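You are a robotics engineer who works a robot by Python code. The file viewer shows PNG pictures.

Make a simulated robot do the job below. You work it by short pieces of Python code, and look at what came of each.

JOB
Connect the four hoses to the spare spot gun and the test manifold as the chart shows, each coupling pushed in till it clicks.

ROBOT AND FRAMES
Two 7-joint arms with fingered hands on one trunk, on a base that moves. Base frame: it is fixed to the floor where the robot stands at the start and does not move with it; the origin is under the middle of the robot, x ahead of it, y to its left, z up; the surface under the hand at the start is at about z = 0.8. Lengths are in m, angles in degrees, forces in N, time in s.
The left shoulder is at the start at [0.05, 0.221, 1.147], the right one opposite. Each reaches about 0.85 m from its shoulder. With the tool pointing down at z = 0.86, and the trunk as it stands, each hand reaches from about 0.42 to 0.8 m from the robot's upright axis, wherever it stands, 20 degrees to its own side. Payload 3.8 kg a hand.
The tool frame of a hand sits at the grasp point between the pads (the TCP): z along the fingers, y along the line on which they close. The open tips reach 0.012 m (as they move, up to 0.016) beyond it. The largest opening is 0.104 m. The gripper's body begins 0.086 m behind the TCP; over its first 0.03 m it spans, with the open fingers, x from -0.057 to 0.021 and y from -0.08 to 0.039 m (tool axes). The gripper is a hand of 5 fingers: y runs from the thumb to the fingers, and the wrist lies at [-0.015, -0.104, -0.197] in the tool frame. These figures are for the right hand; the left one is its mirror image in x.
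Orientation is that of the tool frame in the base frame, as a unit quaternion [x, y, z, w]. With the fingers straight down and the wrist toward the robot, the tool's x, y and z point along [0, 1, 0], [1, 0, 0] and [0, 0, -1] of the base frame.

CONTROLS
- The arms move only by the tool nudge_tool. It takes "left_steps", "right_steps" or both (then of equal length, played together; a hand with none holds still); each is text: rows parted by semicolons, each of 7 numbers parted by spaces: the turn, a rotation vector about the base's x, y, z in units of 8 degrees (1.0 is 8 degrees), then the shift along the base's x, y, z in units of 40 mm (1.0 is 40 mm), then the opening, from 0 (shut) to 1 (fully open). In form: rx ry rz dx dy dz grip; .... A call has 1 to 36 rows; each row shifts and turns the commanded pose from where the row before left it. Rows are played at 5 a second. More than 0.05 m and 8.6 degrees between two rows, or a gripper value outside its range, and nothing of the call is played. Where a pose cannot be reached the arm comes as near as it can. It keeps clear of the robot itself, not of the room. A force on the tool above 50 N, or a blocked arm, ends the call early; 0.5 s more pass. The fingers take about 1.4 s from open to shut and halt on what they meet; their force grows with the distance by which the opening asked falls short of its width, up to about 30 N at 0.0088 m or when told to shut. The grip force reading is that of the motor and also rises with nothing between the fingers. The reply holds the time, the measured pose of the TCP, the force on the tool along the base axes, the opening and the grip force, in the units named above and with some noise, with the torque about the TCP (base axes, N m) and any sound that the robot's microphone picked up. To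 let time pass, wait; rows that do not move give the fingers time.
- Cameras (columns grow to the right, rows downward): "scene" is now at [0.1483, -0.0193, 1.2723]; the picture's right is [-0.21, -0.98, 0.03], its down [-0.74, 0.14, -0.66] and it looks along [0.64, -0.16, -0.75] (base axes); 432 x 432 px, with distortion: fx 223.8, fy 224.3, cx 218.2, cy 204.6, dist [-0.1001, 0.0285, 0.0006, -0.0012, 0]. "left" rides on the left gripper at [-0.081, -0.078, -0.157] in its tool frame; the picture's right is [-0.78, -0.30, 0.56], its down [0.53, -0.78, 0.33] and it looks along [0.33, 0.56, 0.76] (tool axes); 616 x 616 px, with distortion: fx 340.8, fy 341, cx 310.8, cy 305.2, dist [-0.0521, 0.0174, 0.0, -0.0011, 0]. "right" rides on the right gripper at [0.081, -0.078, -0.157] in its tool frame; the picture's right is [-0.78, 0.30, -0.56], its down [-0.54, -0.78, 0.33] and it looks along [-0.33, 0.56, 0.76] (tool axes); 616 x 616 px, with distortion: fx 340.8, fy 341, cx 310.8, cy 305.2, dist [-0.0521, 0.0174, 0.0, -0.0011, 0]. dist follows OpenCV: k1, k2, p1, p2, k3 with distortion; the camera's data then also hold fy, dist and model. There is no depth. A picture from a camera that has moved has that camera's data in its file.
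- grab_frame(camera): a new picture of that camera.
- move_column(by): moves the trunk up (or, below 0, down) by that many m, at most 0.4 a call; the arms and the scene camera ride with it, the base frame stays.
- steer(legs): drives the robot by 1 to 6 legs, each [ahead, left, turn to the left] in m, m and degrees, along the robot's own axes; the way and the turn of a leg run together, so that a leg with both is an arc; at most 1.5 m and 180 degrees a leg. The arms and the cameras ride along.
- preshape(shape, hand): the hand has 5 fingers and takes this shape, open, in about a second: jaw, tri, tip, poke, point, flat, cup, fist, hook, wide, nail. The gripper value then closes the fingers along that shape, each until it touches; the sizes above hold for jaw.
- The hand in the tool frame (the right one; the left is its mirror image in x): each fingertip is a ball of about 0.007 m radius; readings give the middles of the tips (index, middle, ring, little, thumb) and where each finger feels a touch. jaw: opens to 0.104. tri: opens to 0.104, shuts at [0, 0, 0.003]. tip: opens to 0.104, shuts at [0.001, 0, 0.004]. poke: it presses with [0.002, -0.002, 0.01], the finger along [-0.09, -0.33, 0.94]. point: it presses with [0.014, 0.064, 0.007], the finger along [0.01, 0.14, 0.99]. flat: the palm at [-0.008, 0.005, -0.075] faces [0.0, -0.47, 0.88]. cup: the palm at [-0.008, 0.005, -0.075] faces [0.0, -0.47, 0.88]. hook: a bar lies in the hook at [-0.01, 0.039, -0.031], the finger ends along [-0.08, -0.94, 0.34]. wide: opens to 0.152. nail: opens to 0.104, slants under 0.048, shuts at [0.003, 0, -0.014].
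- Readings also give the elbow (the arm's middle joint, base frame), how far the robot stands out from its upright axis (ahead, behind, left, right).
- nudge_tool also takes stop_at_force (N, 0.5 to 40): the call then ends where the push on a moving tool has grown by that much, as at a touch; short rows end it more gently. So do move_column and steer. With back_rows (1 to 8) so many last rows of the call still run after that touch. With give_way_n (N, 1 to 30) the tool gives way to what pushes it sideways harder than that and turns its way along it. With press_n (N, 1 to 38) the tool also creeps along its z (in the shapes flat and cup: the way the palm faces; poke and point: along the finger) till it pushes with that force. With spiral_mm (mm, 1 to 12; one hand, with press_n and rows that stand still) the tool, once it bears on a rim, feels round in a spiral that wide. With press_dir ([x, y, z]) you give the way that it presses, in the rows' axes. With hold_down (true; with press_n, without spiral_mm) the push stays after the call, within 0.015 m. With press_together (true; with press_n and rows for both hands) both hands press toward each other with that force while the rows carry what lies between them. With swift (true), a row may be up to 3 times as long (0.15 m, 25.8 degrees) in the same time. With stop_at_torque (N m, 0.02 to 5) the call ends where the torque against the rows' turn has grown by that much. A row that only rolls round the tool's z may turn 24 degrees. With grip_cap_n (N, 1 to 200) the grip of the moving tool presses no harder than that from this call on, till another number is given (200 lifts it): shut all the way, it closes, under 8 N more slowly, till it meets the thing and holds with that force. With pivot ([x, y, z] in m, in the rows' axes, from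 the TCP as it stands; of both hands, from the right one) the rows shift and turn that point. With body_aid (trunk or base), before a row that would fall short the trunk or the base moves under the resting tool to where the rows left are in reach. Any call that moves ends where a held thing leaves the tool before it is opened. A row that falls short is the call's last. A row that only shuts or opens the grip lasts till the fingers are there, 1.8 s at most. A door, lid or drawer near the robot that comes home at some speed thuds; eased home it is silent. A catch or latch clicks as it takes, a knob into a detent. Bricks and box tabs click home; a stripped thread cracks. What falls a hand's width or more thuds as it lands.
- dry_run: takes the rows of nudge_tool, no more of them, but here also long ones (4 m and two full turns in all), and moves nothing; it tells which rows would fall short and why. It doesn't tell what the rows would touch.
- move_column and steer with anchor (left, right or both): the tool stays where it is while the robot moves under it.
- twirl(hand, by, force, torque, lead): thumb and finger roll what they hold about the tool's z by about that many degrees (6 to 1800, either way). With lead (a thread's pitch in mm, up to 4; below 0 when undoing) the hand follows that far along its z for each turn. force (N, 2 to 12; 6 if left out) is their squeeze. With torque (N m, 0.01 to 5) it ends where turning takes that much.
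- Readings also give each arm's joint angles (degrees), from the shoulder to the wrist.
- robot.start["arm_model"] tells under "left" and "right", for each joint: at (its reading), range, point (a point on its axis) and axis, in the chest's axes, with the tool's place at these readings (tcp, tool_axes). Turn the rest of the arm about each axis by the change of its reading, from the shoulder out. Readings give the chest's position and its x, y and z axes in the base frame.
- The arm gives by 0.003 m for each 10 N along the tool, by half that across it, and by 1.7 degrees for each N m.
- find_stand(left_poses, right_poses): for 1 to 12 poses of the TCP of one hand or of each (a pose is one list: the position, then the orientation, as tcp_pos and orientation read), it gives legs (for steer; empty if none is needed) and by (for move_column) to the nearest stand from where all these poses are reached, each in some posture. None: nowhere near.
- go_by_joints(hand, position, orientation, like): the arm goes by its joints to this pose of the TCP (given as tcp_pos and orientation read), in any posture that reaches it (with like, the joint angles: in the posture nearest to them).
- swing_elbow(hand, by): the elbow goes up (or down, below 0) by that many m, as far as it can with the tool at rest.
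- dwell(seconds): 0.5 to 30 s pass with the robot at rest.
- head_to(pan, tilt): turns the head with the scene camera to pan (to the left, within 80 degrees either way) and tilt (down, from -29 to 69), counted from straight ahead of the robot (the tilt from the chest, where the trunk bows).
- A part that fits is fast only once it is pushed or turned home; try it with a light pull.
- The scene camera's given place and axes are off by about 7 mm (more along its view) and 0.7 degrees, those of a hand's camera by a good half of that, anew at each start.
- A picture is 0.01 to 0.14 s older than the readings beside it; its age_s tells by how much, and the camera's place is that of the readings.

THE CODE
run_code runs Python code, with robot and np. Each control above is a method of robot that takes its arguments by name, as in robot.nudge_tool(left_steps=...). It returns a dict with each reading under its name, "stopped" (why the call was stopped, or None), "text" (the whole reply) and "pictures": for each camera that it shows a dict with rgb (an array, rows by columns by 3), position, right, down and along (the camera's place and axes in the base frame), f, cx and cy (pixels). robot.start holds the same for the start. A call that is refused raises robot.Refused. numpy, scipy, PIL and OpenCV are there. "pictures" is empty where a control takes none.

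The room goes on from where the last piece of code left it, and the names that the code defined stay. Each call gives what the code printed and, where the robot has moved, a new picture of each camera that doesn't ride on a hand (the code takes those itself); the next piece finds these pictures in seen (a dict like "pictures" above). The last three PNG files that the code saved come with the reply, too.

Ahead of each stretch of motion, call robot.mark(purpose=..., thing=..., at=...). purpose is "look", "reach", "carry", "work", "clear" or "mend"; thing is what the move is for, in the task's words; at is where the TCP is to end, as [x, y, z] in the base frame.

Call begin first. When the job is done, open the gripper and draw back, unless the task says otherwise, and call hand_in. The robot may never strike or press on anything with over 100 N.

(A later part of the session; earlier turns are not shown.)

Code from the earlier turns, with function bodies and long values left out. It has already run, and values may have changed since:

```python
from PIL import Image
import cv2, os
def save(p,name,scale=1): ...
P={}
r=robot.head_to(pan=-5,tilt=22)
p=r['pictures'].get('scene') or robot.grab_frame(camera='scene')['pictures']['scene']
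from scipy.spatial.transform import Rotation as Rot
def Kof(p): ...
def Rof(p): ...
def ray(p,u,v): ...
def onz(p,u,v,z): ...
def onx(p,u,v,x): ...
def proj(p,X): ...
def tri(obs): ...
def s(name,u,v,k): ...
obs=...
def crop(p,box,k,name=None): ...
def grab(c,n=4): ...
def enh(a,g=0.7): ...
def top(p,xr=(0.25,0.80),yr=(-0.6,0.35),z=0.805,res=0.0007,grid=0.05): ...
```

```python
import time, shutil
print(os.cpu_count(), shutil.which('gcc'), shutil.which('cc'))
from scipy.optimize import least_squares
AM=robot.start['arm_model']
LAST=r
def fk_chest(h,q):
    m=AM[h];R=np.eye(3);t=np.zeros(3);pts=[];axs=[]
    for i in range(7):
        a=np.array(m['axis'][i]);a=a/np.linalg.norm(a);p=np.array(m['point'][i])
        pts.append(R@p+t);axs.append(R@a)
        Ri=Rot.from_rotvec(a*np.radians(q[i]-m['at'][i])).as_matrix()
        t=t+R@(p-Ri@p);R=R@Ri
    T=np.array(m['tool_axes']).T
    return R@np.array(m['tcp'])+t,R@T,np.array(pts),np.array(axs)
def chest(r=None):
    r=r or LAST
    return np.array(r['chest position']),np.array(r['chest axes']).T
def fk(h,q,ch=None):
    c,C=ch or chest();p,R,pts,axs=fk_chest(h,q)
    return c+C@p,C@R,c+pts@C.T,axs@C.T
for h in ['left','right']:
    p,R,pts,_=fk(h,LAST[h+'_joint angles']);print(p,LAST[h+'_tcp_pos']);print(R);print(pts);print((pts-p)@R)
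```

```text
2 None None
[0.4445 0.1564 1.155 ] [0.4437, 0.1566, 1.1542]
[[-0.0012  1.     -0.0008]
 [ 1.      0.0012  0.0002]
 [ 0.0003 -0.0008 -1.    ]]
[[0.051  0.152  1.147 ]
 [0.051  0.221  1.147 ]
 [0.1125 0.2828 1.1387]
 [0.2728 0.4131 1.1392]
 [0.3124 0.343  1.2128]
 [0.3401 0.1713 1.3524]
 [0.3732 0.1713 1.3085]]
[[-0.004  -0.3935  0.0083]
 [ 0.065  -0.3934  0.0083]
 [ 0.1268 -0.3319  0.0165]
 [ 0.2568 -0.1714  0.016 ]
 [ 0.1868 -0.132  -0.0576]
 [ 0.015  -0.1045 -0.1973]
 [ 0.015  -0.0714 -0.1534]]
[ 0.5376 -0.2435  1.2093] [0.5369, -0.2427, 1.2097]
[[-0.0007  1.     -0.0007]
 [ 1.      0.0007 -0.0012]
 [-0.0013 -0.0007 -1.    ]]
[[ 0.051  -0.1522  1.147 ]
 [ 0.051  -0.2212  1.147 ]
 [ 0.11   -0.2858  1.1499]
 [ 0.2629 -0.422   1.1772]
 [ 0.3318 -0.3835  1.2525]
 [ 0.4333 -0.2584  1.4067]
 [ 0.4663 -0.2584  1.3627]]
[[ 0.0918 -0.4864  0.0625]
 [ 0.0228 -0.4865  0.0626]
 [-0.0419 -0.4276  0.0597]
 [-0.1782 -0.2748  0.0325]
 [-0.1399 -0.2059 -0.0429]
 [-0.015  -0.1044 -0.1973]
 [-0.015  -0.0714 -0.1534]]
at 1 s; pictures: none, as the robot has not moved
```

```python
class Arm:
    def __init__(s,h):
        m=AM[h];s.h=h;s.at=np.array(m['at']);s.ax=np.array(m['axis']);s.ax/=np.linalg.norm(s.ax,axis=1)[:,None]
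        s.pt=np.array(m['point']);s.rg=np.array(m['range']);s.tcp=np.array(m['tcp']);T=np.array(m['tool_axes']).T
        U,_,Vt=np.linalg.svd(T);s.T=U@Vt
        s.K=np.array([[[0,-a[2],a[1]],[a[2],0,-a[0]],[-a[1],a[0],0]] for a in s.ax]);s.K2=s.K@s.K
    def fk(s,Q):  # batch, chest frame
        Q=np.atleast_2d(Q);n=len(Q);R=np.tile(np.eye(3),(n,1,1));t=np.zeros((n,3));pts=[];axs=[]
        d=np.radians(Q-s.at)
        for i in range(7):
            pts.append(R@s.pt[i]+t);axs.append(R@s.ax[i])
            Ri=np.eye(3)+np.sin(d[:,i])[:,None,None]*s.K[i]+(1-np.cos(d[:,i]))[:,None,None]*s.K2[i]
            t=t+np.einsum('nij,nj->ni',R,s.pt[i]-Ri@s.pt[i]);R=R@Ri
        return R@s.tcp+t,R@s.T,np.stack(pts,1),np.stack(axs,1)
    def ik(s,p,R,Q0,ch,it=60,marg=2):
        c,C=ch;p=C.T@(p-c);R=C.T@R;Q=np.atleast_2d(Q0).astype(float).copy()
        lo=s.rg[:,0]+marg;hi=s.rg[:,1]-marg
        for k in range(it):
            pp,RR,pts,axs=s.fk(Q)
            e=np.concatenate([p-pp,0.25*Rot.from_matrix(R@RR.transpose(0,2,1)).as_rotvec()],1)
            J=np.concatenate([np.cross(axs,pp[:,None]-pts),0.25*axs],2).transpose(0,2,1)
            def step(J): return np.einsum('nji,nj->ni',J,np.linalg.solve(J@J.transpose(0,2,1)+4e-4*np.eye(6),e[...,None])[...,0])
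            dq=step(J);blk=((Q<=lo)&(dq<0))|((Q>=hi)&(dq>0));dq=step(J*(~blk)[:,None,:])
            dq=np.degrees(dq);dq*=np.minimum(1,25/np.maximum(np.abs(dq).max(1),1e-9))[:,None]
            Q=np.clip(Q+dq,lo,hi)
            if k>3 and np.abs(e).max()<2e-4:break
        pp,RR,pts,axs=s.fk(Q)
        err=np.linalg.norm(p-pp,axis=1)+0.25*np.linalg.norm(Rot.from_matrix(R@RR.transpose(0,2,1)).as_rotvec(),axis=1)
        return Q,err,c+pts@C.T
    def margin(s,Q): return np.minimum(Q-s.rg[:,0],s.rg[:,1]-Q).min(-1)
ARM={h:Arm(h) for h in ['left','right']}
def graspR(h,phi,th,roll=0,pitch=0):
    # phi: yaw of the coupling's pin; th: fingers' lean toward the pin; roll>0 moves the wrist outward
    t=np.radians(th);x=np.array([np.cos(t),0,np.sin(t)]);z=np.array([np.sin(t),0,-np.cos(t)])
    if h=='left':x=-x
    R=np.array([x,np.cross(z,x),z]).T
    sg=1 if h=='right' else -1
    return Rot.from_euler('xyz',[sg*roll,-pitch,phi],degrees=True).as_matrix()@R
rng=np.random.default_rng(0)
def best(h,p,R,ch=None,n=60):
    A=ARM[h];Q0=rng.uniform(A.rg[:,0],A.rg[:,1],(n,7));Q0[:,0]=rng.uniform(0,110,n);Q0[:,1]=rng.uniform(0,70,n);Q0[:,2]=rng.uniform(-90,30,n)
    Q,e,pts=A.ik(np.array(p),R,Q0,ch or chest())
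    ok=e<0.002
    if not ok.any(): return None
    out=[]
    for br in (1,-1):
        k=ok&(Q[:,5]*br>0)&(Q[:,0]<135)&(Q[:,1]<100)&(Q[:,2]<70)&(Q[:,2]>-110)
        if k.any():
            i=np.where(k)[0][np.argmax(A.margin(Q[k]))];out.append((round(A.margin(Q[i])),Q[i].round().astype(int).tolist(),pts[i,3].round(2).tolist()))
    return out
SOCK={'AIR':[0.732,0.248,0.855],'RETURN':[0.735,0.184,0.855],'SUPPLY':[0.738,0.12,0.855],'T1':[0.75,-0.071,0.852],'T2':[0.753,-0.15,0.852],'E1':[0.758,-0.3,0.852],'E2':[0.76,-0.37,0.852],'CYL':[0.765,-0.48,0.852]}
for h in ['left','right']:
    for k in ['AIR','SUPPLY','T1','T2','E1','CYL']:
        for th,ro in [(20,0),(20,30),(35,0)]:
            print(h,k,th,ro,best(h,np.array(SOCK[k])-[0.015,0,0],graspR(h,2,th,ro)))
```

```text
left AIR 20 0 [(34, [93, 12, -106, 39, -121, 81, -46], [0.34, 0.26, 1.11]), (33, [92, 13, -104, 39, 57, -82, 134], [0.34, 0.26, 1.11])]
left AIR 20 30 [(44, [90, 28, -91, 48, -107, 71, -53], [0.32, 0.33, 1.11]), (38, [98, 26, -109, 48, 88, -65, 128], [0.32, 0.33, 1.14])]
left AIR 35 0 [(19, [86, 23, -94, 60, -145, 83, -29], [0.32, 0.31, 1.09]), (29, [56, 7, -28, 60, -22, -86, 121], [0.28, 0.24, 0.97])]
left SUPPLY 20 0 None
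left SUPPLY 20 30 [(33, [90, 10, -91, 38, -109, 73, -45], [0.34, 0.24, 1.11]), (33, [95, 10, -103, 38, 83, -70, 136], [0.34, 0.24, 1.12])]
left SUPPLY 35 0 [(23, [88, 0, -100, 38, -138, 84, -27], [0.34, 0.19, 1.09]), (21, [75, -2, -66, 38, 8, -88, 143], [0.32, 0.19, 1.05])]
left T1 20 0 None
left T1 20 30 None
left T1 35 0 None
left T2 20 0 None
left T2 20 30 None
left T2 35 0 None
left E1 20 0 None
left E1 20 30 None
left E1 35 0 None
left CYL 20 0 None
left CYL 20 30 None
left CYL 35 0 None
right AIR 20 0 None
right AIR 20 30 None
right AIR 35 0 None
right SUPPLY 20 0 None
right SUPPLY 20 30 None
right SUPPLY 35 0 None
right T1 20 0 None
right T1 20 30 None
right T1 35 0 None
right T2 20 0 None
right T2 20 30 [(27, [84, 7, -65, 29, -130, 75, -60], [0.34, -0.23, 1.09]), (27, [79, 4, -45, 29, 31, -78, 116], [0.33, -0.22, 1.07])]
right T2 35 0 [(19, [85, 5, -94, 42, -145, 80, -32], [0.34, -0.22, 1.08]), (28, [81, 5, -83, 42, 25, -82, 144], [0.33, -0.22, 1.06])]
right E1 20 0 [(23, [91, 11, -108, 25, -118, 71, -59], [0.34, -0.25, 1.1]), (23, [74, 1, -11, 25, -29, -76, 104], [0.33, -0.22, 1.06])]
right E1 20 30 [(15, [86, 15, -62, 17, -125, 69, -79], [0.34, -0.27, 1.1]), (15, [82, 3, 33, 17, -35, -71, 88], [0.34, -0.25, 1.09])]
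right E1 35 0 [(30, [92, 25, -108, 53, -134, 69, -33], [0.33, -0.32, 1.11]), (37, [69, 22, -58, 53, 9, -78, 130], [0.3, -0.31, 1.03])]
right CYL 20 0 None
right CYL 20 30 None
right CYL 35 0 [(34, [89, 33, -105, 36, -129, 50, -52], [0.31, -0.36, 1.1]), (34, [65, 13, 10, 36, -33, -54, 94], [0.3, -0.29, 1.02])]
at 1 s; pictures: none, as the robot has not moved
```

```python
p=P['scene0']
for n,(u,v,z) in {'Lfoot':(425,1095,0),'Lfoot2':(415,1075,0),'Rfoot':(895,958,0),'Ltop':(222,1025,0.77),'Ltop2':(315,1003,0.77),'Rtop':(1145,785,0.77),'Rtop2':(1010,822,0.77),'basefront':(640,1092,0.3),'baseL':(410,1230,0.3),'baseR':(855,1230,0.3),'cyl':(600,1185,0.45)}.items(): print(n,onz(p,u/3,v/3,z))
PL={'y1':([0.637,0.228,0.808],57),'y2':([0.603,0.249,0.808],57),'g1':([0.70,0.069,0.808],-22),'g2':([0.684,0.031,0.808],-22),'b1':([0.361,0.138,0.808],184),'b2':([0.364,0.097,0.808],184),'r1':([0.365,-0.043,0.808],105),'r2':([0.327,-0.053,0.808],105)}
c0,C0=chest()
def chs(dx=0,dy=0,dz=0,yaw=0):
    Rz=Rot.from_euler('z',yaw,degrees=True).as_matrix();return Rz@c0+[dx,dy,dz],Rz@C0
def mm(o): return '--' if not o else '/'.join(('+' if x[1][5]>0 else '-')+str(x[0]) for x in o)
for st in [(0,0,0),(0.08,0,0),(0.08,0,-0.08),(0.08,0,0.06),(0.08,-0.1,0)]:
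    print('stand',st)
    for h in ['left','right']:
        print(' ',h,' '.join(k+':'+mm(best(h,v[0],graspR(h,v[1],20),chs(*st),n=40)) for k,v in PL.items()))
        print('     ',' '.join(k+':'+mm(best(h,np.array(v)-[0.015,0,0],graspR(h,2,20,25),chs(*st),n=40)) for k,v in SOCK.items()))
```

```text
Lfoot [0.3137 0.2788 0.    ]
Lfoot2 [0.3449 0.2942 0.    ]
Rfoot [ 0.3523 -0.5478  0.    ]
Ltop [0.2773 0.2317 0.77  ]
Ltop2 [0.2807 0.1711 0.77  ]
Rtop [ 0.3055 -0.5095  0.77  ]
Rtop2 [ 0.3035 -0.3677  0.77  ]
basefront [ 0.2272 -0.0485  0.3   ]
baseL [0.1476 0.2268 0.3   ]
baseR [ 0.0424 -0.2576  0.3   ]
cyl [0.1462 0.0093 0.45  ]
stand (0, 0, 0)
  left y1:-- y2:+9/-9 g1:+24/-24 g2:+20/-20 b1:+37/-37 b2:+37/-37 r1:+16/-9 r2:+13/-16
      AIR:+39/-32 RETURN:+41/-39 SUPPLY:+30/-30 T1:-- T2:-- E1:-- E2:-- CYL:--
  right y1:-- y2:-- g1:-- g2:-- b1:+28/-34 b2:+25/-43 r1:+9/-9 r2:+2/-2
      AIR:-- RETURN:-- SUPPLY:-- T1:-- T2:+24/-24 E1:+21/-21 E2:-- CYL:--
stand (0.08, 0, 0)
  left y1:+5/-3 y2:+4/-4 g1:+21/-22 g2:+26/-24 b1:+20/-20 b2:+20/-20 r1:+26/-25 r2:+27/-27
      AIR:+32/-29 RETURN:+36/-25 SUPPLY:+31/-19 T1:+7/-7 T2:-- E1:-- E2:-- CYL:--
  right y1:-- y2:-- g1:-- g2:-- b1:+19/-41 b2:+14/-38 r1:-- r2:--
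      AIR:-- RETURN:-- SUPPLY:-- T1:+36/-15 T2:+40/-25 E1:+45/-35 E2:+46/-34 CYL:+43/-43
stand (0.08, 0, -0.08)
  left y1:-- y2:-- g1:+23/-18 g2:+24/-10 b1:+14/-14 b2:+14/-14 r1:+27/-19 r2:+23/-19
      AIR:+31/-29 RETURN:+28/-24 SUPPLY:+24/-18 T1:+10/-10 T2:-- E1:-- E2:-- CYL:--
  right y1:+2/-2 y2:-- g1:-- g2:-- b1:+9/-37 b2:+9/-32 r1:-- r2:--
      AIR:-- RETURN:-- SUPPLY:-- T1:+30/-19 T2:+28/-28 E1:+35/-38 E2:+36/-35 CYL:+39/-41
stand (0.08, 0, 0.06)
  left y1:+11/-5 y2:+10/-7 g1:+18/-30 g2:+21/-22 b1:+27/-27 b2:+27/-27 r1:+25/-23 r2:+25/-26
      AIR:+43/-29 RETURN:+35/-26 SUPPLY:+36/-23 T1:-- T2:-- E1:-- E2:-- CYL:--
  right y1:-- y2:-- g1:-- g2:-- b1:+17/-39 b2:+16/-45 r1:-6 r2:--
      AIR:-- RETURN:-- SUPPLY:-- T1:+38/-29 T2:+42/-32 E1:+50/-37 E2:+51/-45 CYL:+34/-34
stand (0.08, -0.1, 0)
  left y1:+10/-6 y2:+5/-5 g1:+27/-25 g2:+11/-23 b1:+25/-25 b2:+23/-23 r1:+25/-26 r2:+30/-29
      AIR:+41/-36 RETURN:+42/-28 SUPPLY:+31/-27 T1:+31/-20 T2:+12/-13 E1:-- E2:-- CYL:--
  right y1:-- y2:-- g1:-- g2:-- b1:+10/-21 b2:+15/-29 r1:-6 r2:--
      AIR:-- RETURN:-- SUPPLY:-- T1:+21/-19 T2:+34/-24 E1:+35/-33 E2:+42/-40 CYL:+46/-48
at 1 s; pictures: none, as the robot has not moved
```

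```python
robot.mark(purpose="reach",thing="yellow hose coupling",at=[0.637,0.228,0.81])
r=robot.preshape(shape='tri',hand='left');LAST=r
print(r['left_fingertips'],r['left_opening'],r['left_shape'])
p=grab('scene',3);q=grab('left',2)
Image.fromarray(enh(crop(p,(0,60,160,260),5))).save('a.png');Image.fromarray(enh(q['rgb'])).save('b.png')
```

```text
[[-0.0089, 0.0576, 0.0026], [0.0094, 0.059, 0.0042], [0.0249, -0.0084, -0.0503], [0.0372, -0.0094, -0.0548], [-0.0004, -0.0591, 0.0022]] 0.102 tri
at 2 s; pictures: scene, a.png, b.png
```

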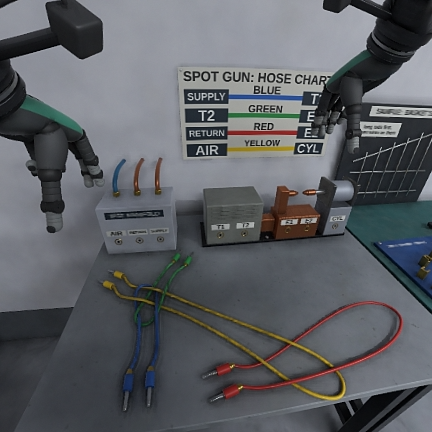

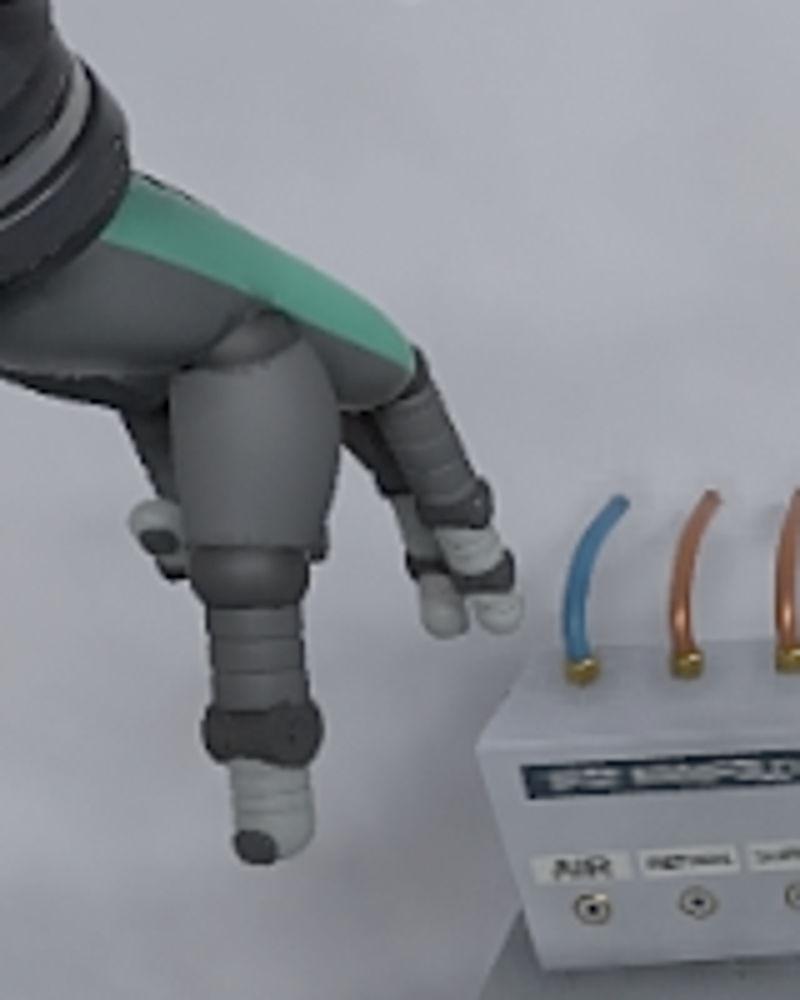

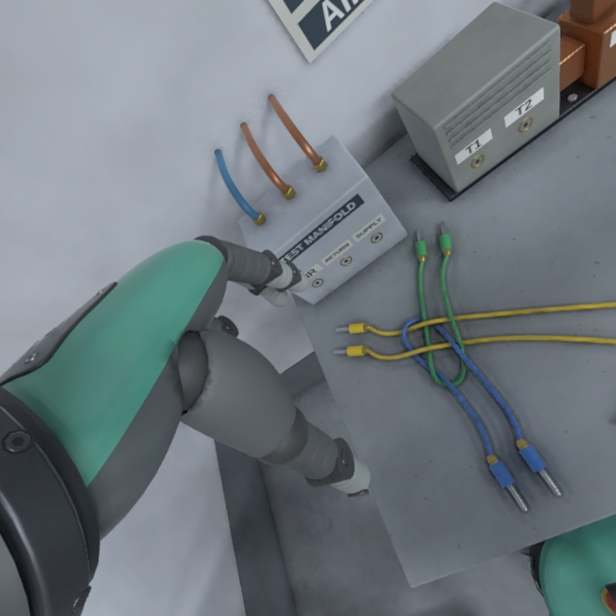

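```python
def bestb(h,p,R,ch,br,n=30):
    A=ARM[h];Q0=np.stack([rng.uniform(a,b,n) for a,b in [(20,130),(0,80),(-100,30),(20,130),(-150,150),(20*br,110*br) if br>0 else (-110,-20),(-160,160)]],1)
    Q,e,pts=A.ik(np.array(p),R,Q0,ch,it=40)
    k=(e<0.002)&(Q[:,5]*br>0)&(Q[:,0]<150)&(Q[:,1]<110)&(Q[:,2]<60)&(Q[:,2]>-125)
    if not k.any(): return -1,None
    i=np.where(k)[0][np.argmax(A.margin(Q[k]))];return int(round(A.margin(Q[i]))),Q[i].round().astype(int).tolist()
t0=time.time()
for st in [(0.08,0,0,0),(0.12,0,0,0),(0.12,-0.08,0,0),(0.08,0,0.1,0),(0.12,-0.05,0.1,0),(0.08,0,0.05,20),(0.1,-0.08,0.05,20),(0.06,0.12,0,0),(0.06,0.12,0.05,20),(0.06,0.05,0.05,20)]:
    ch=chs(*st);o=[]
    for h,k,br in [('left','y1',-1),('left','y1',1),('right','y1',1),('right','y2',1),('right','g2',1),('left','g2',-1),('right','r2',1),('right','b2',1)]:
        m,q=bestb(h,PL[k][0],graspR(h,PL[k][1],20),ch,br);o.append(f'{h[0]}{k}{"+-"[br<0]}:{m}')
        if k=='y1' and br==-1:q1=q
    for h,k,br in [('left','AIR',-1),('left','SUPPLY',-1),('right','AIR',1),('right','T1',1),('right','T2',1),('right','E1',1),('right','CYL',1)]:
        m,q=bestb(h,np.array(SOCK[k])-[0.015,0,0],graspR(h,2,20,20),ch,br);o.append(f'{h[0]}{k}:{m}')
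    print(st,' '.join(o),q1)
print(time.time()-t0)
```

```text
(0.08, 0, 0, 0) ly1-:4 ly1+:4 ry1+:-1 ry2+:-1 rg2+:-1 lg2-:23 rr2+:-1 rb2+:23 lAIR:28 lSUPPLY:21 rAIR:-1 rT1:35 rT2:38 rE1:43 rCYL:47 [95, 13, -118, 52, 92, -104, -168]
(0.12, 0, 0, 0) ly1-:7 ly1+:4 ry1+:3 ry2+:-1 rg2+:-1 lg2-:20 rr2+:-1 rb2+:15 lAIR:25 lSUPPLY:18 rAIR:-1 rT1:35 rT2:37 rE1:36 rCYL:50 [93, 22, -110, 68, 86, -108, -159]
(0.12, -0.08, 0, 0) ly1-:7 ly1+:12 ry1+:-1 ry2+:-1 rg2+:-1 lg2-:22 rr2+:-1 rb2+:10 lAIR:31 lSUPPLY:16 rAIR:-1 rT1:28 rT2:35 rE1:34 rCYL:46 [97, 31, -116, 73, 85, -104, -165]
(0.08, 0, 0.1, 0) ly1-:9 ly1+:19 ry1+:-1 ry2+:-1 rg2+:-1 lg2-:26 rr2+:2 rb2+:29 lAIR:32 lSUPPLY:28 rAIR:-1 rT1:32 rT2:44 rE1:44 rCYL:31 [60, -14, 11, 25, -49, -104, 162]
(0.12, -0.05, 0.1, 0) ly1-:7 ly1+:19 ry1+:-1 ry2+:-1 rg2+:-1 lg2-:26 rr2+:3 rb2+:19 lAIR:33 lSUPPLY:26 rAIR:-1 rT1:30 rT2:40 rE1:42 rCYL:46 [42, -16, 14, 56, -58, -107, 146]
(0.08, 0, 0.05, 20) ly1-:-1 ly1+:-1 ry1+:14 ry2+:18 rg2+:16 lg2-:-1 rr2+:-1 rb2+:8 lAIR:24 lSUPPLY:-1 rAIR:-1 rT1:36 rT2:31 rE1:44 rCYL:56 None
(0.1, -0.08, 0.05, 20) ly1-:-1 ly1+:-1 ry1+:8 ry2+:4 rg2+:-1 lg2-:18 rr2+:-1 rb2+:19 lAIR:37 lSUPPLY:19 rAIR:-1 rT1:32 rT2:32 rE1:42 rCYL:49 None
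(0.06, 0.12, 0, 0) ly1-:-1 ly1+:-1 ry1+:22 ry2+:17 rg2+:12 lg2-:2 rr2+:-1 rb2+:25 lAIR:25 lSUPPLY:20 rAIR:-1 rT1:40 rT2:42 rE1:47 rCYL:-1 None
(0.06, 0.12, 0.05, 20) ly1-:-1 ly1+:-1 ry1+:16 ry2+:26 rg2+:15 lg2-:-1 rr2+:-1 rb2+:21 lAIR:-1 lSUPPLY:-1 rAIR:30 rT1:40 rT2:44 rE1:53 rCYL:-1 None
(0.06, 0.05, 0.05, 20) ly1-:-1 ly1+:-1 ry1+:30 ry2+:28 rg2+:20 lg2-:-1 rr2+:-1 rb2+:17 lAIR:3 lSUPPLY:-1 rAIR:-1 rT1:38 rT2:42 rE1:48 rCYL:47 None
8.428000688552856
at 2 s; pictures: none, as the robot has not moved
```

```python
p=P['scene0']
Image.fromarray(enh(crop(p,(50,300,330,432),4),0.5)).save('a.png')
outl=[(408,1235),(430,1195),(465,1155),(520,1125),(600,1100),(670,1090),(740,1088),(790,1105),(822,1115),(835,1160),(858,1235)]
for z in (0.12,0.3): print(z,[onz(p,u/3,v/3,z)[:2].round(2).tolist() for u,v in outl])
for st in [(0.04,0.08,0,15),(0.04,0.08,0,20),(0.06,0.04,0,20),(0.06,0.04,0,25),(0.08,0.0,0,25),(0.08,0.0,0,30),(0.04,0.12,0,10),(0.04,0.16,0,0),(0.0,0.12,0,20)]:
    ch=chs(*st);o=[]
    for h,k,br in [('right','y1',1),('right','y2',1),('right','r2',1),('right','r1',1),('right','b2',1)]:
        m,q=bestb(h,PL[k][0],graspR(h,PL[k][1],20),ch,br);o.append(f'{h[0]}{k}{"+-"[br<0]}:{m}')
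    for h,k,br,ro in [('right','AIR',1,20),('right','AIR',1,35),('right','AIR',1,50),('right','SUPPLY',1,35),('right','CYL',1,0),('right','CYL',1,20)]:
        m,q=bestb(h,np.array(SOCK[k])-[0.015,0,0],graspR(h,2,20,ro),ch,br);o.append(f'{h[0]}{k}{ro}:{m}')
    print(st,' '.join(o))
# pipes on the manifold
print(tri([s('scene0',210,340,3),s('left0',519,437,2)]),tri([s('scene0',351,323,3),s('left0',641,329,2),s('right0',83,127,2)]),tri([s('scene0',346,207,3),s('left0',541,192,2)]))
print('trafo',tri([s('scene0',696,345,3),s('left0',1117,55,2),s('right0',473,510,2)]),tri([s('scene0',755,290,3),s('right0',585,505,2)]))
```

```text
0.12 [[0.14, 0.27], [0.18, 0.25], [0.22, 0.2], [0.24, 0.12], [0.24, 0.0], [0.24, -0.1], [0.22, -0.2], [0.18, -0.26], [0.16, -0.3], [0.1, -0.3], [0.02, -0.3]]
0.3 [[0.14, 0.23], [0.17, 0.2], [0.2, 0.16], [0.22, 0.1], [0.23, 0.0], [0.22, -0.08], [0.2, -0.17], [0.17, -0.22], [0.15, -0.26], [0.11, -0.26], [0.04, -0.26]]
(0.04, 0.08, 0, 15) ry1+:29 ry2+:27 rr2+:-1 rr1+:-1 rb2+:20 rAIR20:-1 rAIR35:23 rAIR50:35 rSUPPLY35:37 rCYL0:36 rCYL20:18
(0.04, 0.08, 0, 20) ry1+:25 ry2+:32 rr2+:-1 rr1+:-1 rb2+:20 rAIR20:16 rAIR35:34 rAIR50:45 rSUPPLY35:42 rCYL0:35 rCYL20:30
(0.06, 0.04, 0, 20) ry1+:33 ry2+:31 rr2+:-1 rr1+:-1 rb2+:10 rAIR20:-1 rAIR35:27 rAIR50:39 rSUPPLY35:39 rCYL0:36 rCYL20:53
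(0.06, 0.04, 0, 25) ry1+:29 ry2+:32 rr2+:-1 rr1+:-1 rb2+:8 rAIR20:22 rAIR35:37 rAIR50:49 rSUPPLY35:41 rCYL0:36 rCYL20:57
(0.08, 0.0, 0, 25) ry1+:34 ry2+:31 rr2+:-1 rr1+:-1 rb2+:10 rAIR20:-1 rAIR35:30 rAIR50:42 rSUPPLY35:38 rCYL0:39 rCYL20:53
(0.08, 0.0, 0, 30) ry1+:27 ry2+:27 rr2+:-1 rr1+:-1 rb2+:2 rAIR20:24 rAIR35:39 rAIR50:47 rSUPPLY35:40 rCYL0:41 rCYL20:45
(0.04, 0.12, 0, 10) ry1+:10 ry2+:28 rr2+:-1 rr1+:-1 rb2+:26 rAIR20:-1 rAIR35:22 rAIR50:34 rSUPPLY35:42 rCYL0:20 rCYL20:-1
(0.04, 0.16, 0, 0) ry1+:28 ry2+:26 rr2+:-1 rr1+:3 rb2+:30 rAIR20:-1 rAIR35:3 rAIR50:21 rSUPPLY35:35 rCYL0:-1 rCYL20:-1
(0.0, 0.12, 0, 20) ry1+:21 ry2+:25 rr2+:-1 rr1+:-1 rb2+:26 rAIR20:-1 rAIR35:36 rAIR50:46 rSUPPLY35:44 rCYL0:-1 rCYL20:-1
(array([0.7913, 0.245 , 0.9935]), array([0.0037, 0.0037])) (array([0.8129, 0.12  , 0.9814]), array([0.0078, 0.0013, 0.0072])) (array([0.9237, 0.1225, 1.0575]), array([0.0013, 0.0013]))
trafo (array([ 0.7505, -0.2017,  0.9628]), array([0.0027, 0.002 , 0.0022])) (array([ 0.7811, -0.2651,  1.0035]), array([0.0001, 0.0001]))
at 2 s; pictures: a.png
```

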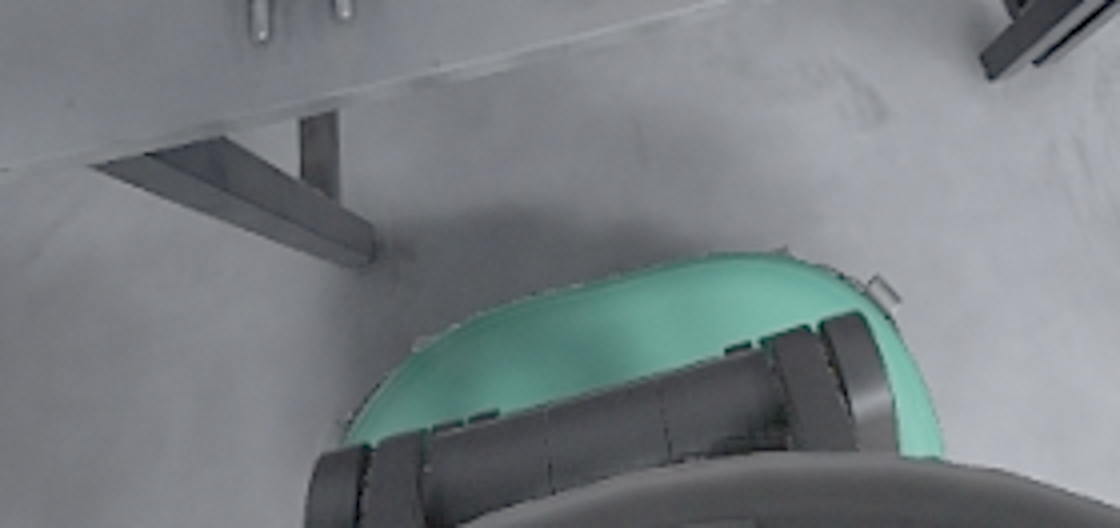

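```python
def brief(r,h=None):
    global LAST
    LAST=r
    print('t',r['time_s'],'stopped:',r['stopped'],'base',r.get('robot x, y, heading'))
    for hh in ([h] if h else ['left','right']):
        print(hh,r[hh+'_tcp_pos'],r[hh+'_orientation'],'F',r[hh+'_contact_force'],'M',r[hh+'_moment'],'open',r[hh+'_opening'],'gf',r[hh+'_grasp_force'],'q',r[hh+'_joint angles'])
    known=('time_s','left_','right_','trunk travel','robot x','stands out','chest ','head pan')
    for l in r['text'].split('\n'):
        if not l.startswith(known) or 'touch' in l or 'mean' in l: print('  >',l)
def pose(h,r=None):
    r=r or LAST
    return np.array(r[h+'_tcp_pos'],float),Rot.from_quat(r[h+'_orientation']).as_matrix()
robot.mark(purpose="reach",thing="yellow hose coupling",at=[0.637,0.228,0.813])
r=robot.steer(legs=[[0.066,0.03,25]]);brief(r)
print(r['pictures'].keys(),r['chest position'],r['chest axes'])
r=robot.preshape(shape='tri',hand='right');LAST=r;print(r['right_fingertips'])
r=robot.head_to(pan=-25,tilt=36);LAST=r
for c in ['scene','left','right']: P[c+'2']=grab(c,4)
Image.fromarray(enh(P['scene2']['rgb'])).resize((1080,1080),Image.LANCZOS).save('a.png')
Image.fromarray(enh(P['left2']['rgb'])).resize((1232,1232),Image.LANCZOS).save('b.png')
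Image.fromarray(enh(P['right2']['rgb'])).resize((1232,1232),Image.LANCZOS).save('c.png')
```

```text
t 3.9 stopped: None base [0.0565, 0.0444, 24.9]
left [0.3929, 0.3713, 1.1547] [0.538, 0.843, 0.0, -0.001] F [-0.7, -0.5, 1.4] M [0.02, 0.01, 0.0] open 0.102 gf 0.0 q [90.4, 44.8, -42.0, 121.0, 68.9, -115.2, 58.3]
right [0.6477, 0.0473, 1.2094] [0.538, 0.843, 0.001, 0.0] F [0.0, 0.1, 0.4] M [0.03, -0.01, -0.02] open 0.1038 gf 0.0 q [100.9, 47.6, -47.9, 94.9, -111.8, 106.2, -144.3]
dict_keys([]) [0.0663, 0.048, 1.1528] [[0.8978, 0.4174, -0.1404], [-0.4214, 0.9069, 0.0009], [0.1277, 0.0584, 0.9901]]
[[0.0087, 0.0583, 0.0028], [-0.0081, 0.0591, 0.0041], [-0.0256, -0.0082, -0.0504], [-0.0366, -0.009, -0.056], [0.0004, -0.0583, 0.0016]]
at 6 s; pictures: scene, a.png, b.png, c.png
```

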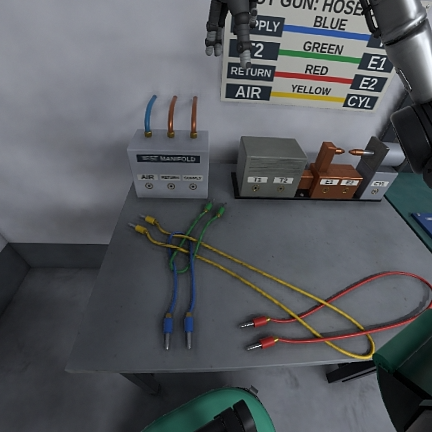

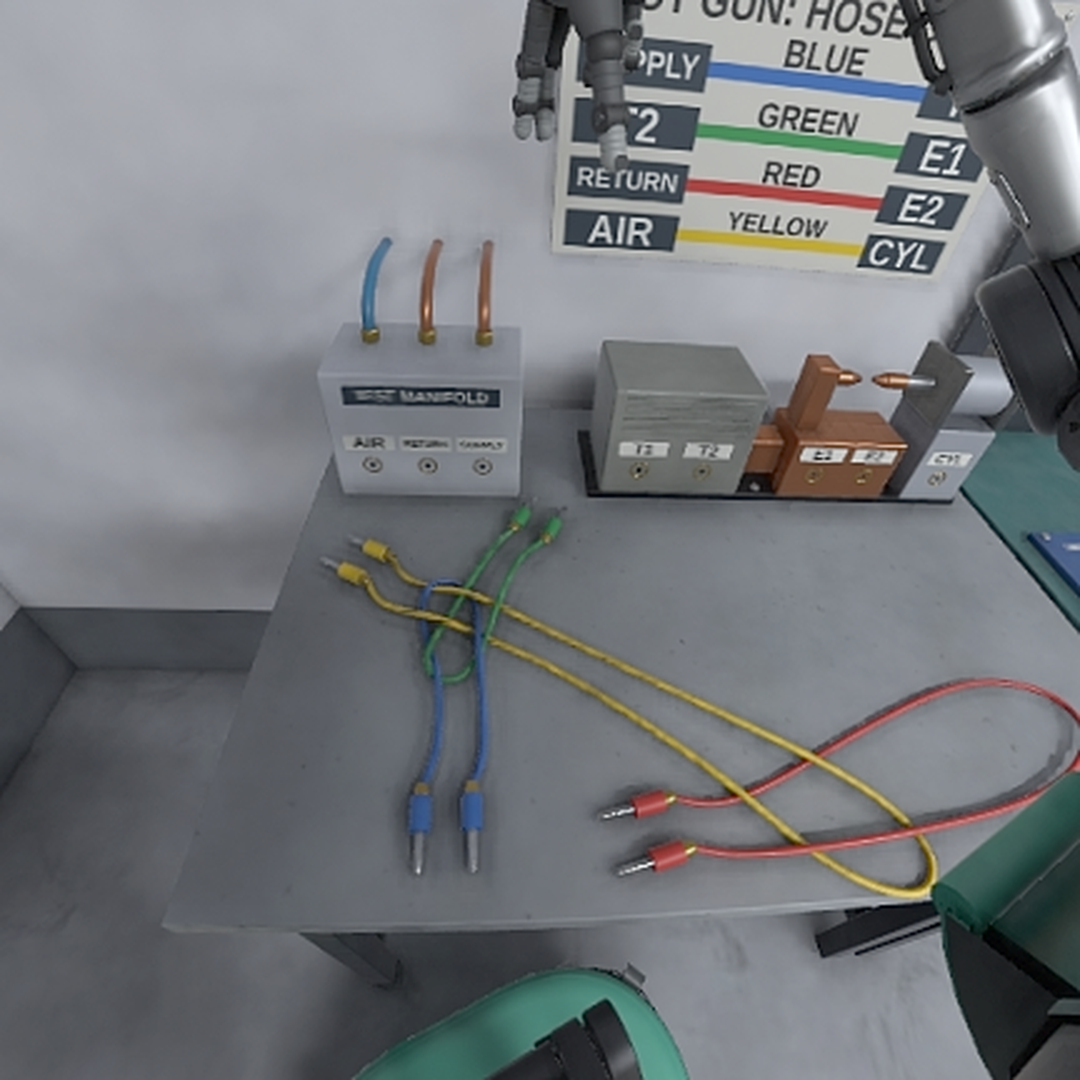

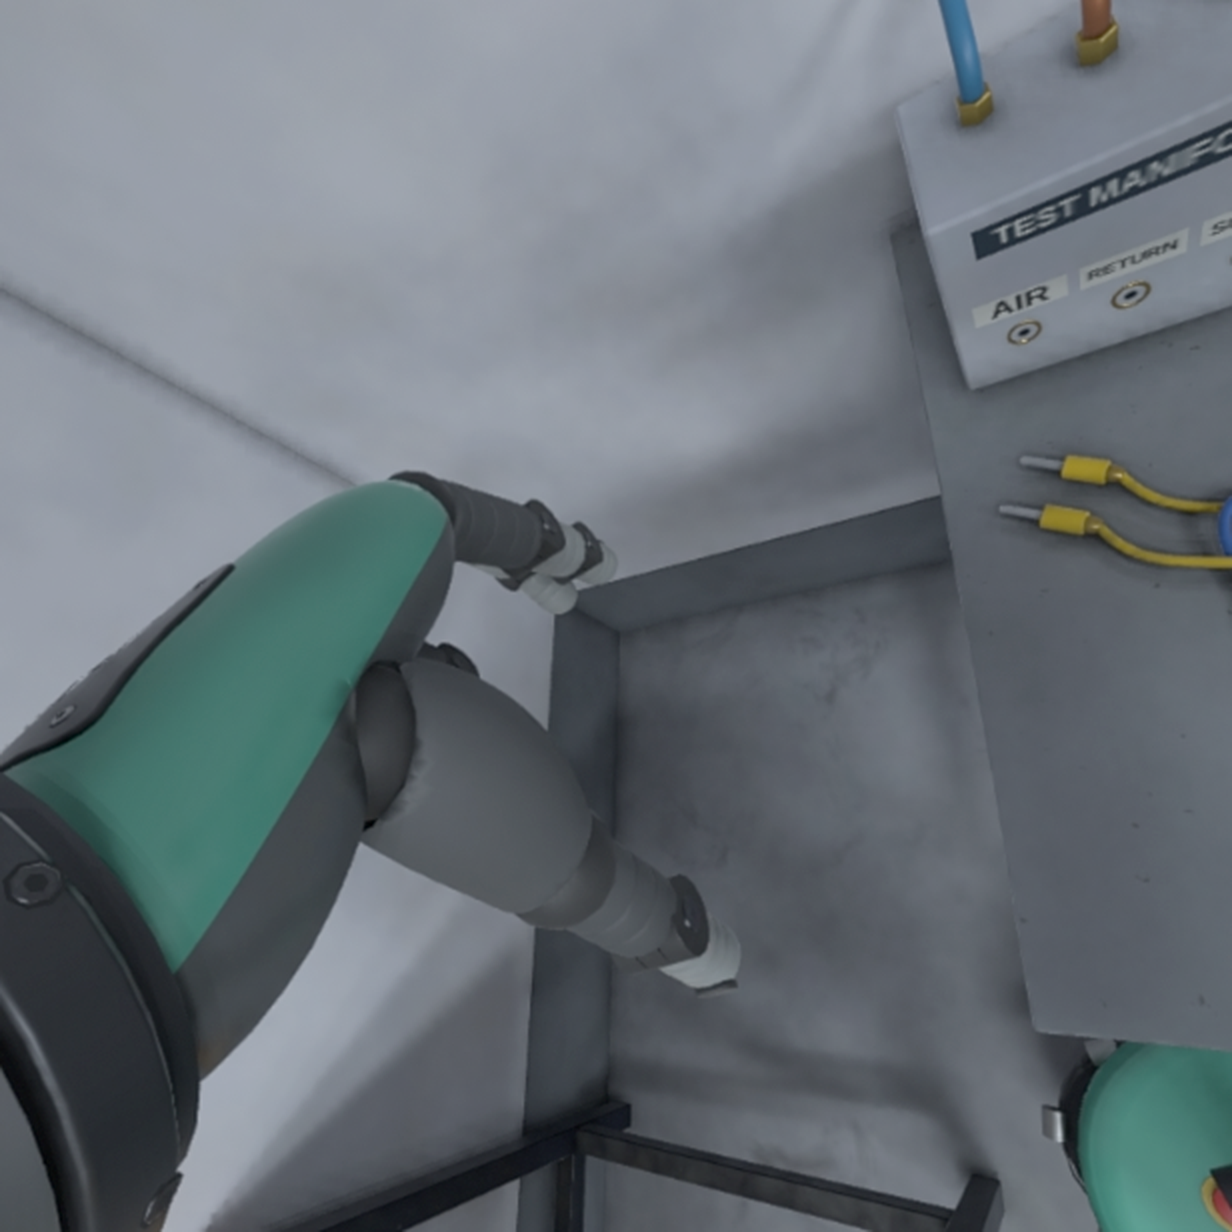

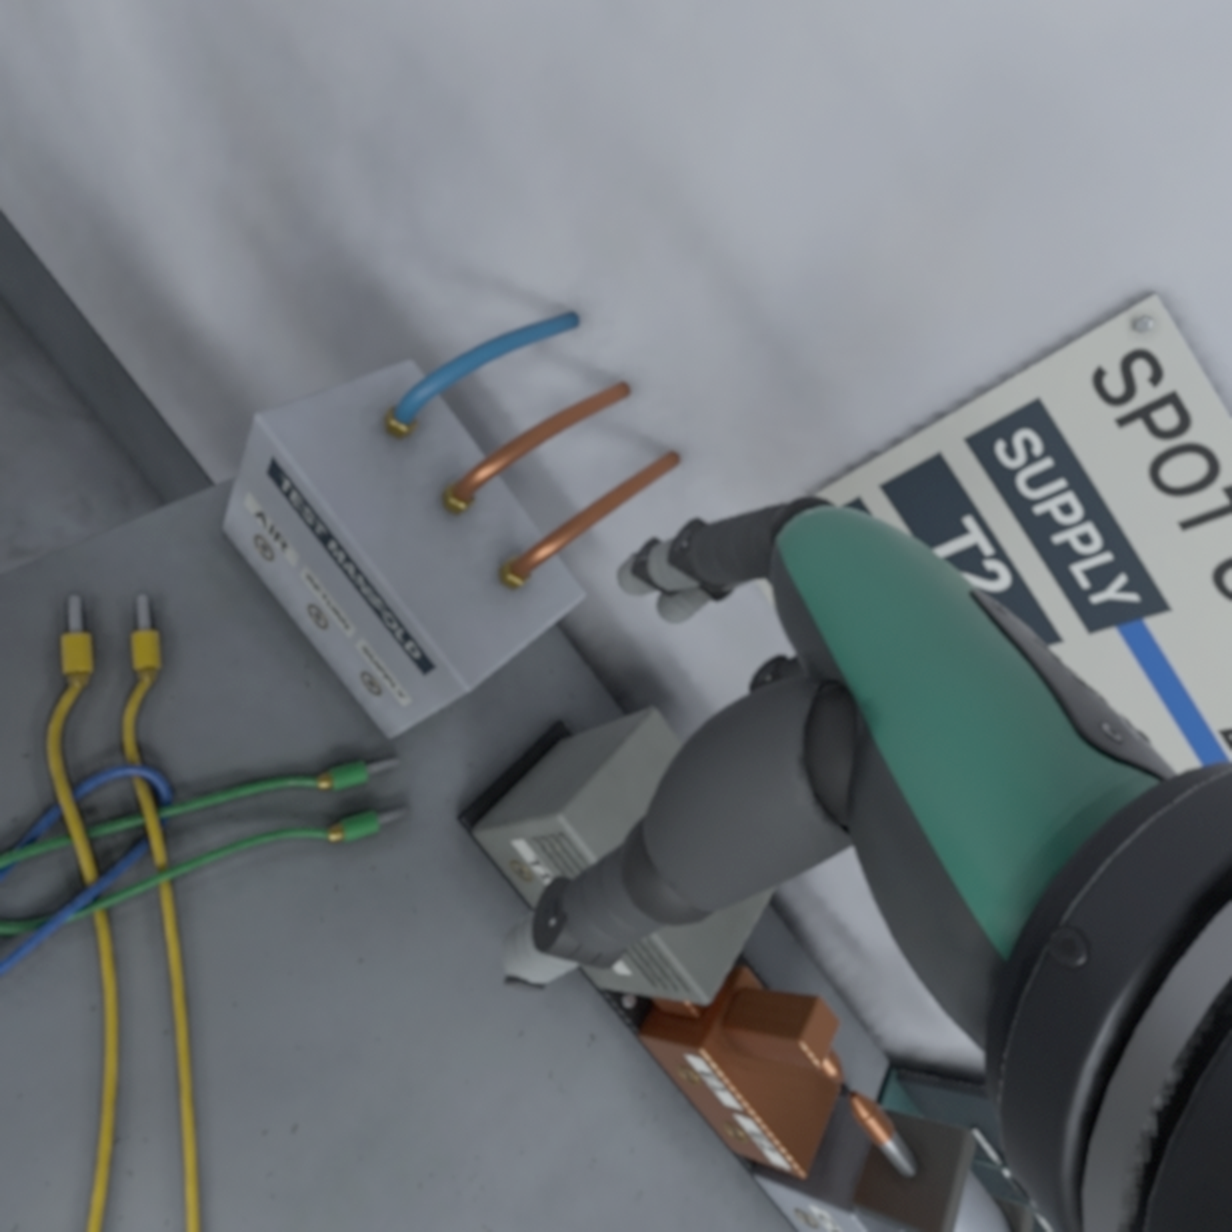

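```python
p=P['left2']
print('rack',onz(p,315,555,0.0),onz(p,497,590,0.0),onz(p,315,555,0.15),onz(p,497,590,0.15), 'wall corner',onz(p,310,316,0))
from scipy.spatial.transform import Slerp
from scipy.interpolate import PchipInterpolator
def plan(h,wps,v=0.03,w=6.0,start=None,g0=None,ease=True,nmin=2):
    """smooth path through waypoints [(pos,R,grip)]; returns poses per row"""
    p0,R0=start or pose(h)
    g0=GR[h] if g0 is None else g0
    ps=[p0]+[np.array(x[0],float) for x in wps];Rs=[R0]+[x[1] for x in wps];gs=[g0]+[x[2] for x in wps]
    ts=[0]
    for i in range(1,len(ps)):
        ts.append(ts[-1]+max(np.linalg.norm(ps[i]-ps[i-1])/v,np.degrees(Rot.from_matrix(Rs[i]@Rs[i-1].T).magnitude())/w,0.3))
    ts=np.array(ts);n=max(nmin,int(np.ceil(ts[-1]*(1.2 if ease else 1))))
    u=np.arange(1,n+1)/n
    if ease: u=u-0.45*np.sin(2*np.pi*u)/(2*np.pi)*(1.0)
    t=np.clip(u*ts[-1],0,ts[-1])
    P_=PchipInterpolator(ts,np.array(ps))(t) if len(ps)>2 else np.array(ps[0])+np.outer(t/ts[-1],ps[1]-ps[0])
    R_=Slerp(ts,Rot.from_matrix(Rs))(t).as_matrix();G_=np.interp(t,ts,gs)
    return [(p0,R0,g0)]+list(zip(P_,R_,G_))
def rows(path):
    o=[]
    for a,b in zip(path[:-1],path[1:]):
        rv=np.degrees(Rot.from_matrix(b[1]@a[1].T).as_rotvec())/8;d=(b[0]-a[0])/0.04
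        o.append(' '.join('%.4f'%x for x in [*rv,*d,b[2]]))
    return '; '.join(o)
GR={'left':1.0,'right':1.0}
def dry(h,path):
    r=robot.dry_run(**{h+'_steps':rows(path)});print('dry',len(path)-1,'rows:',r['text'][:600]);return r
def run(h,path,quiet=False,**kw):
    r=robot.nudge_tool(**{h+'_steps':rows(path)},**kw);GR[h]=float(path[-1][2])
    global LAST;LAST=r
    if not quiet:
        brief(r,h);p,R=pose(h);print('  err mm',((p-path[-1][0])*1000).round(1),'deg',np.degrees(Rot.from_matrix(R@path[-1][1].T).as_rotvec()).round(1))
    return r
def shot(c,name,n=3):
    p=grab(c,n)
    if c!='scene': p['tool']=pose(c)
    p['cam']=c;P[name]=p;return p
for k in P:
    P[k]['cam']=k.rstrip('0123456789')
for h in ['left','right']:
    P[h+'0']['tool']=pose(h,robot.start);P[h+'2']['tool']=pose(h)
Rg=graspR('right',58,20);pg=np.array([0.637,0.228,0.813])
path=plan('right',[(pg+[-0.01,-0.015,0.075],Rg,0.28)])
dry('right',path)
```

```text
rack [-0.073   1.0935  0.    ] [-0.037  0.458  0.   ] [-0.0238  0.9987  0.15  ] [0.0081 0.4359 0.15  ] wall corner [0.9245 1.1885 0.    ]
dry 15 rows: every row is in reach
right fingertips at the last pose, as now bent (base frame): [[0.681, 0.192, 0.888], [0.673, 0.177, 0.881], [0.599, 0.182, 0.931], [0.591, 0.172, 0.934], [0.577, 0.247, 0.886]]
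at 6 s; pictures: scene
```

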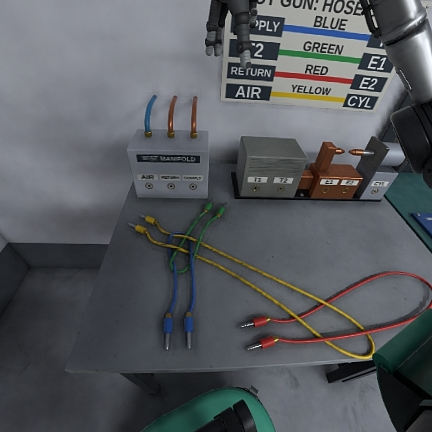

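```python
robot.mark(purpose="reach",thing="yellow hose coupling",at=pg.tolist())
run('right',path)
print(LAST['right_fingertips'])
shot('right','right3',4);shot('left','left3',3)
def show(name,fn,k=2,box=None,g=0.7):
    p=P[name];im=Image.fromarray(enh(p['rgb'],g))
    if box: im=im.crop(box)
    im.resize((int(im.width*k),int(im.height*k)),Image.BICUBIC).save(fn)
show('right3','a.png');show('left3','b.png',1)
```

```text
t 9.5 stopped: None base [0.0565, 0.0444, 24.9]
right [0.6274, 0.2142, 0.8871] [0.861, 0.478, 0.149, -0.086] F [-0.3, 0.4, -0.2] M [0.01, 0.02, -0.01] open 0.0303 gf 0.0 q [83.1, 28.3, -84.8, 96.4, -144.0, 96.1, -51.0]
  > right joints allow a turn about the tool's z of: [280.0, -100.0]
  err mm [ 0.4  1.2 -0.9] deg [0.  0.4 0.1]
[[0.0098, 0.02, 0.0025], [-0.0091, 0.0195, 0.0031], [-0.0255, -0.007, -0.054], [-0.0359, -0.0077, -0.0613], [0.0006, -0.0217, 0.0025]]
at 9 s; pictures: scene, a.png, b.png
```

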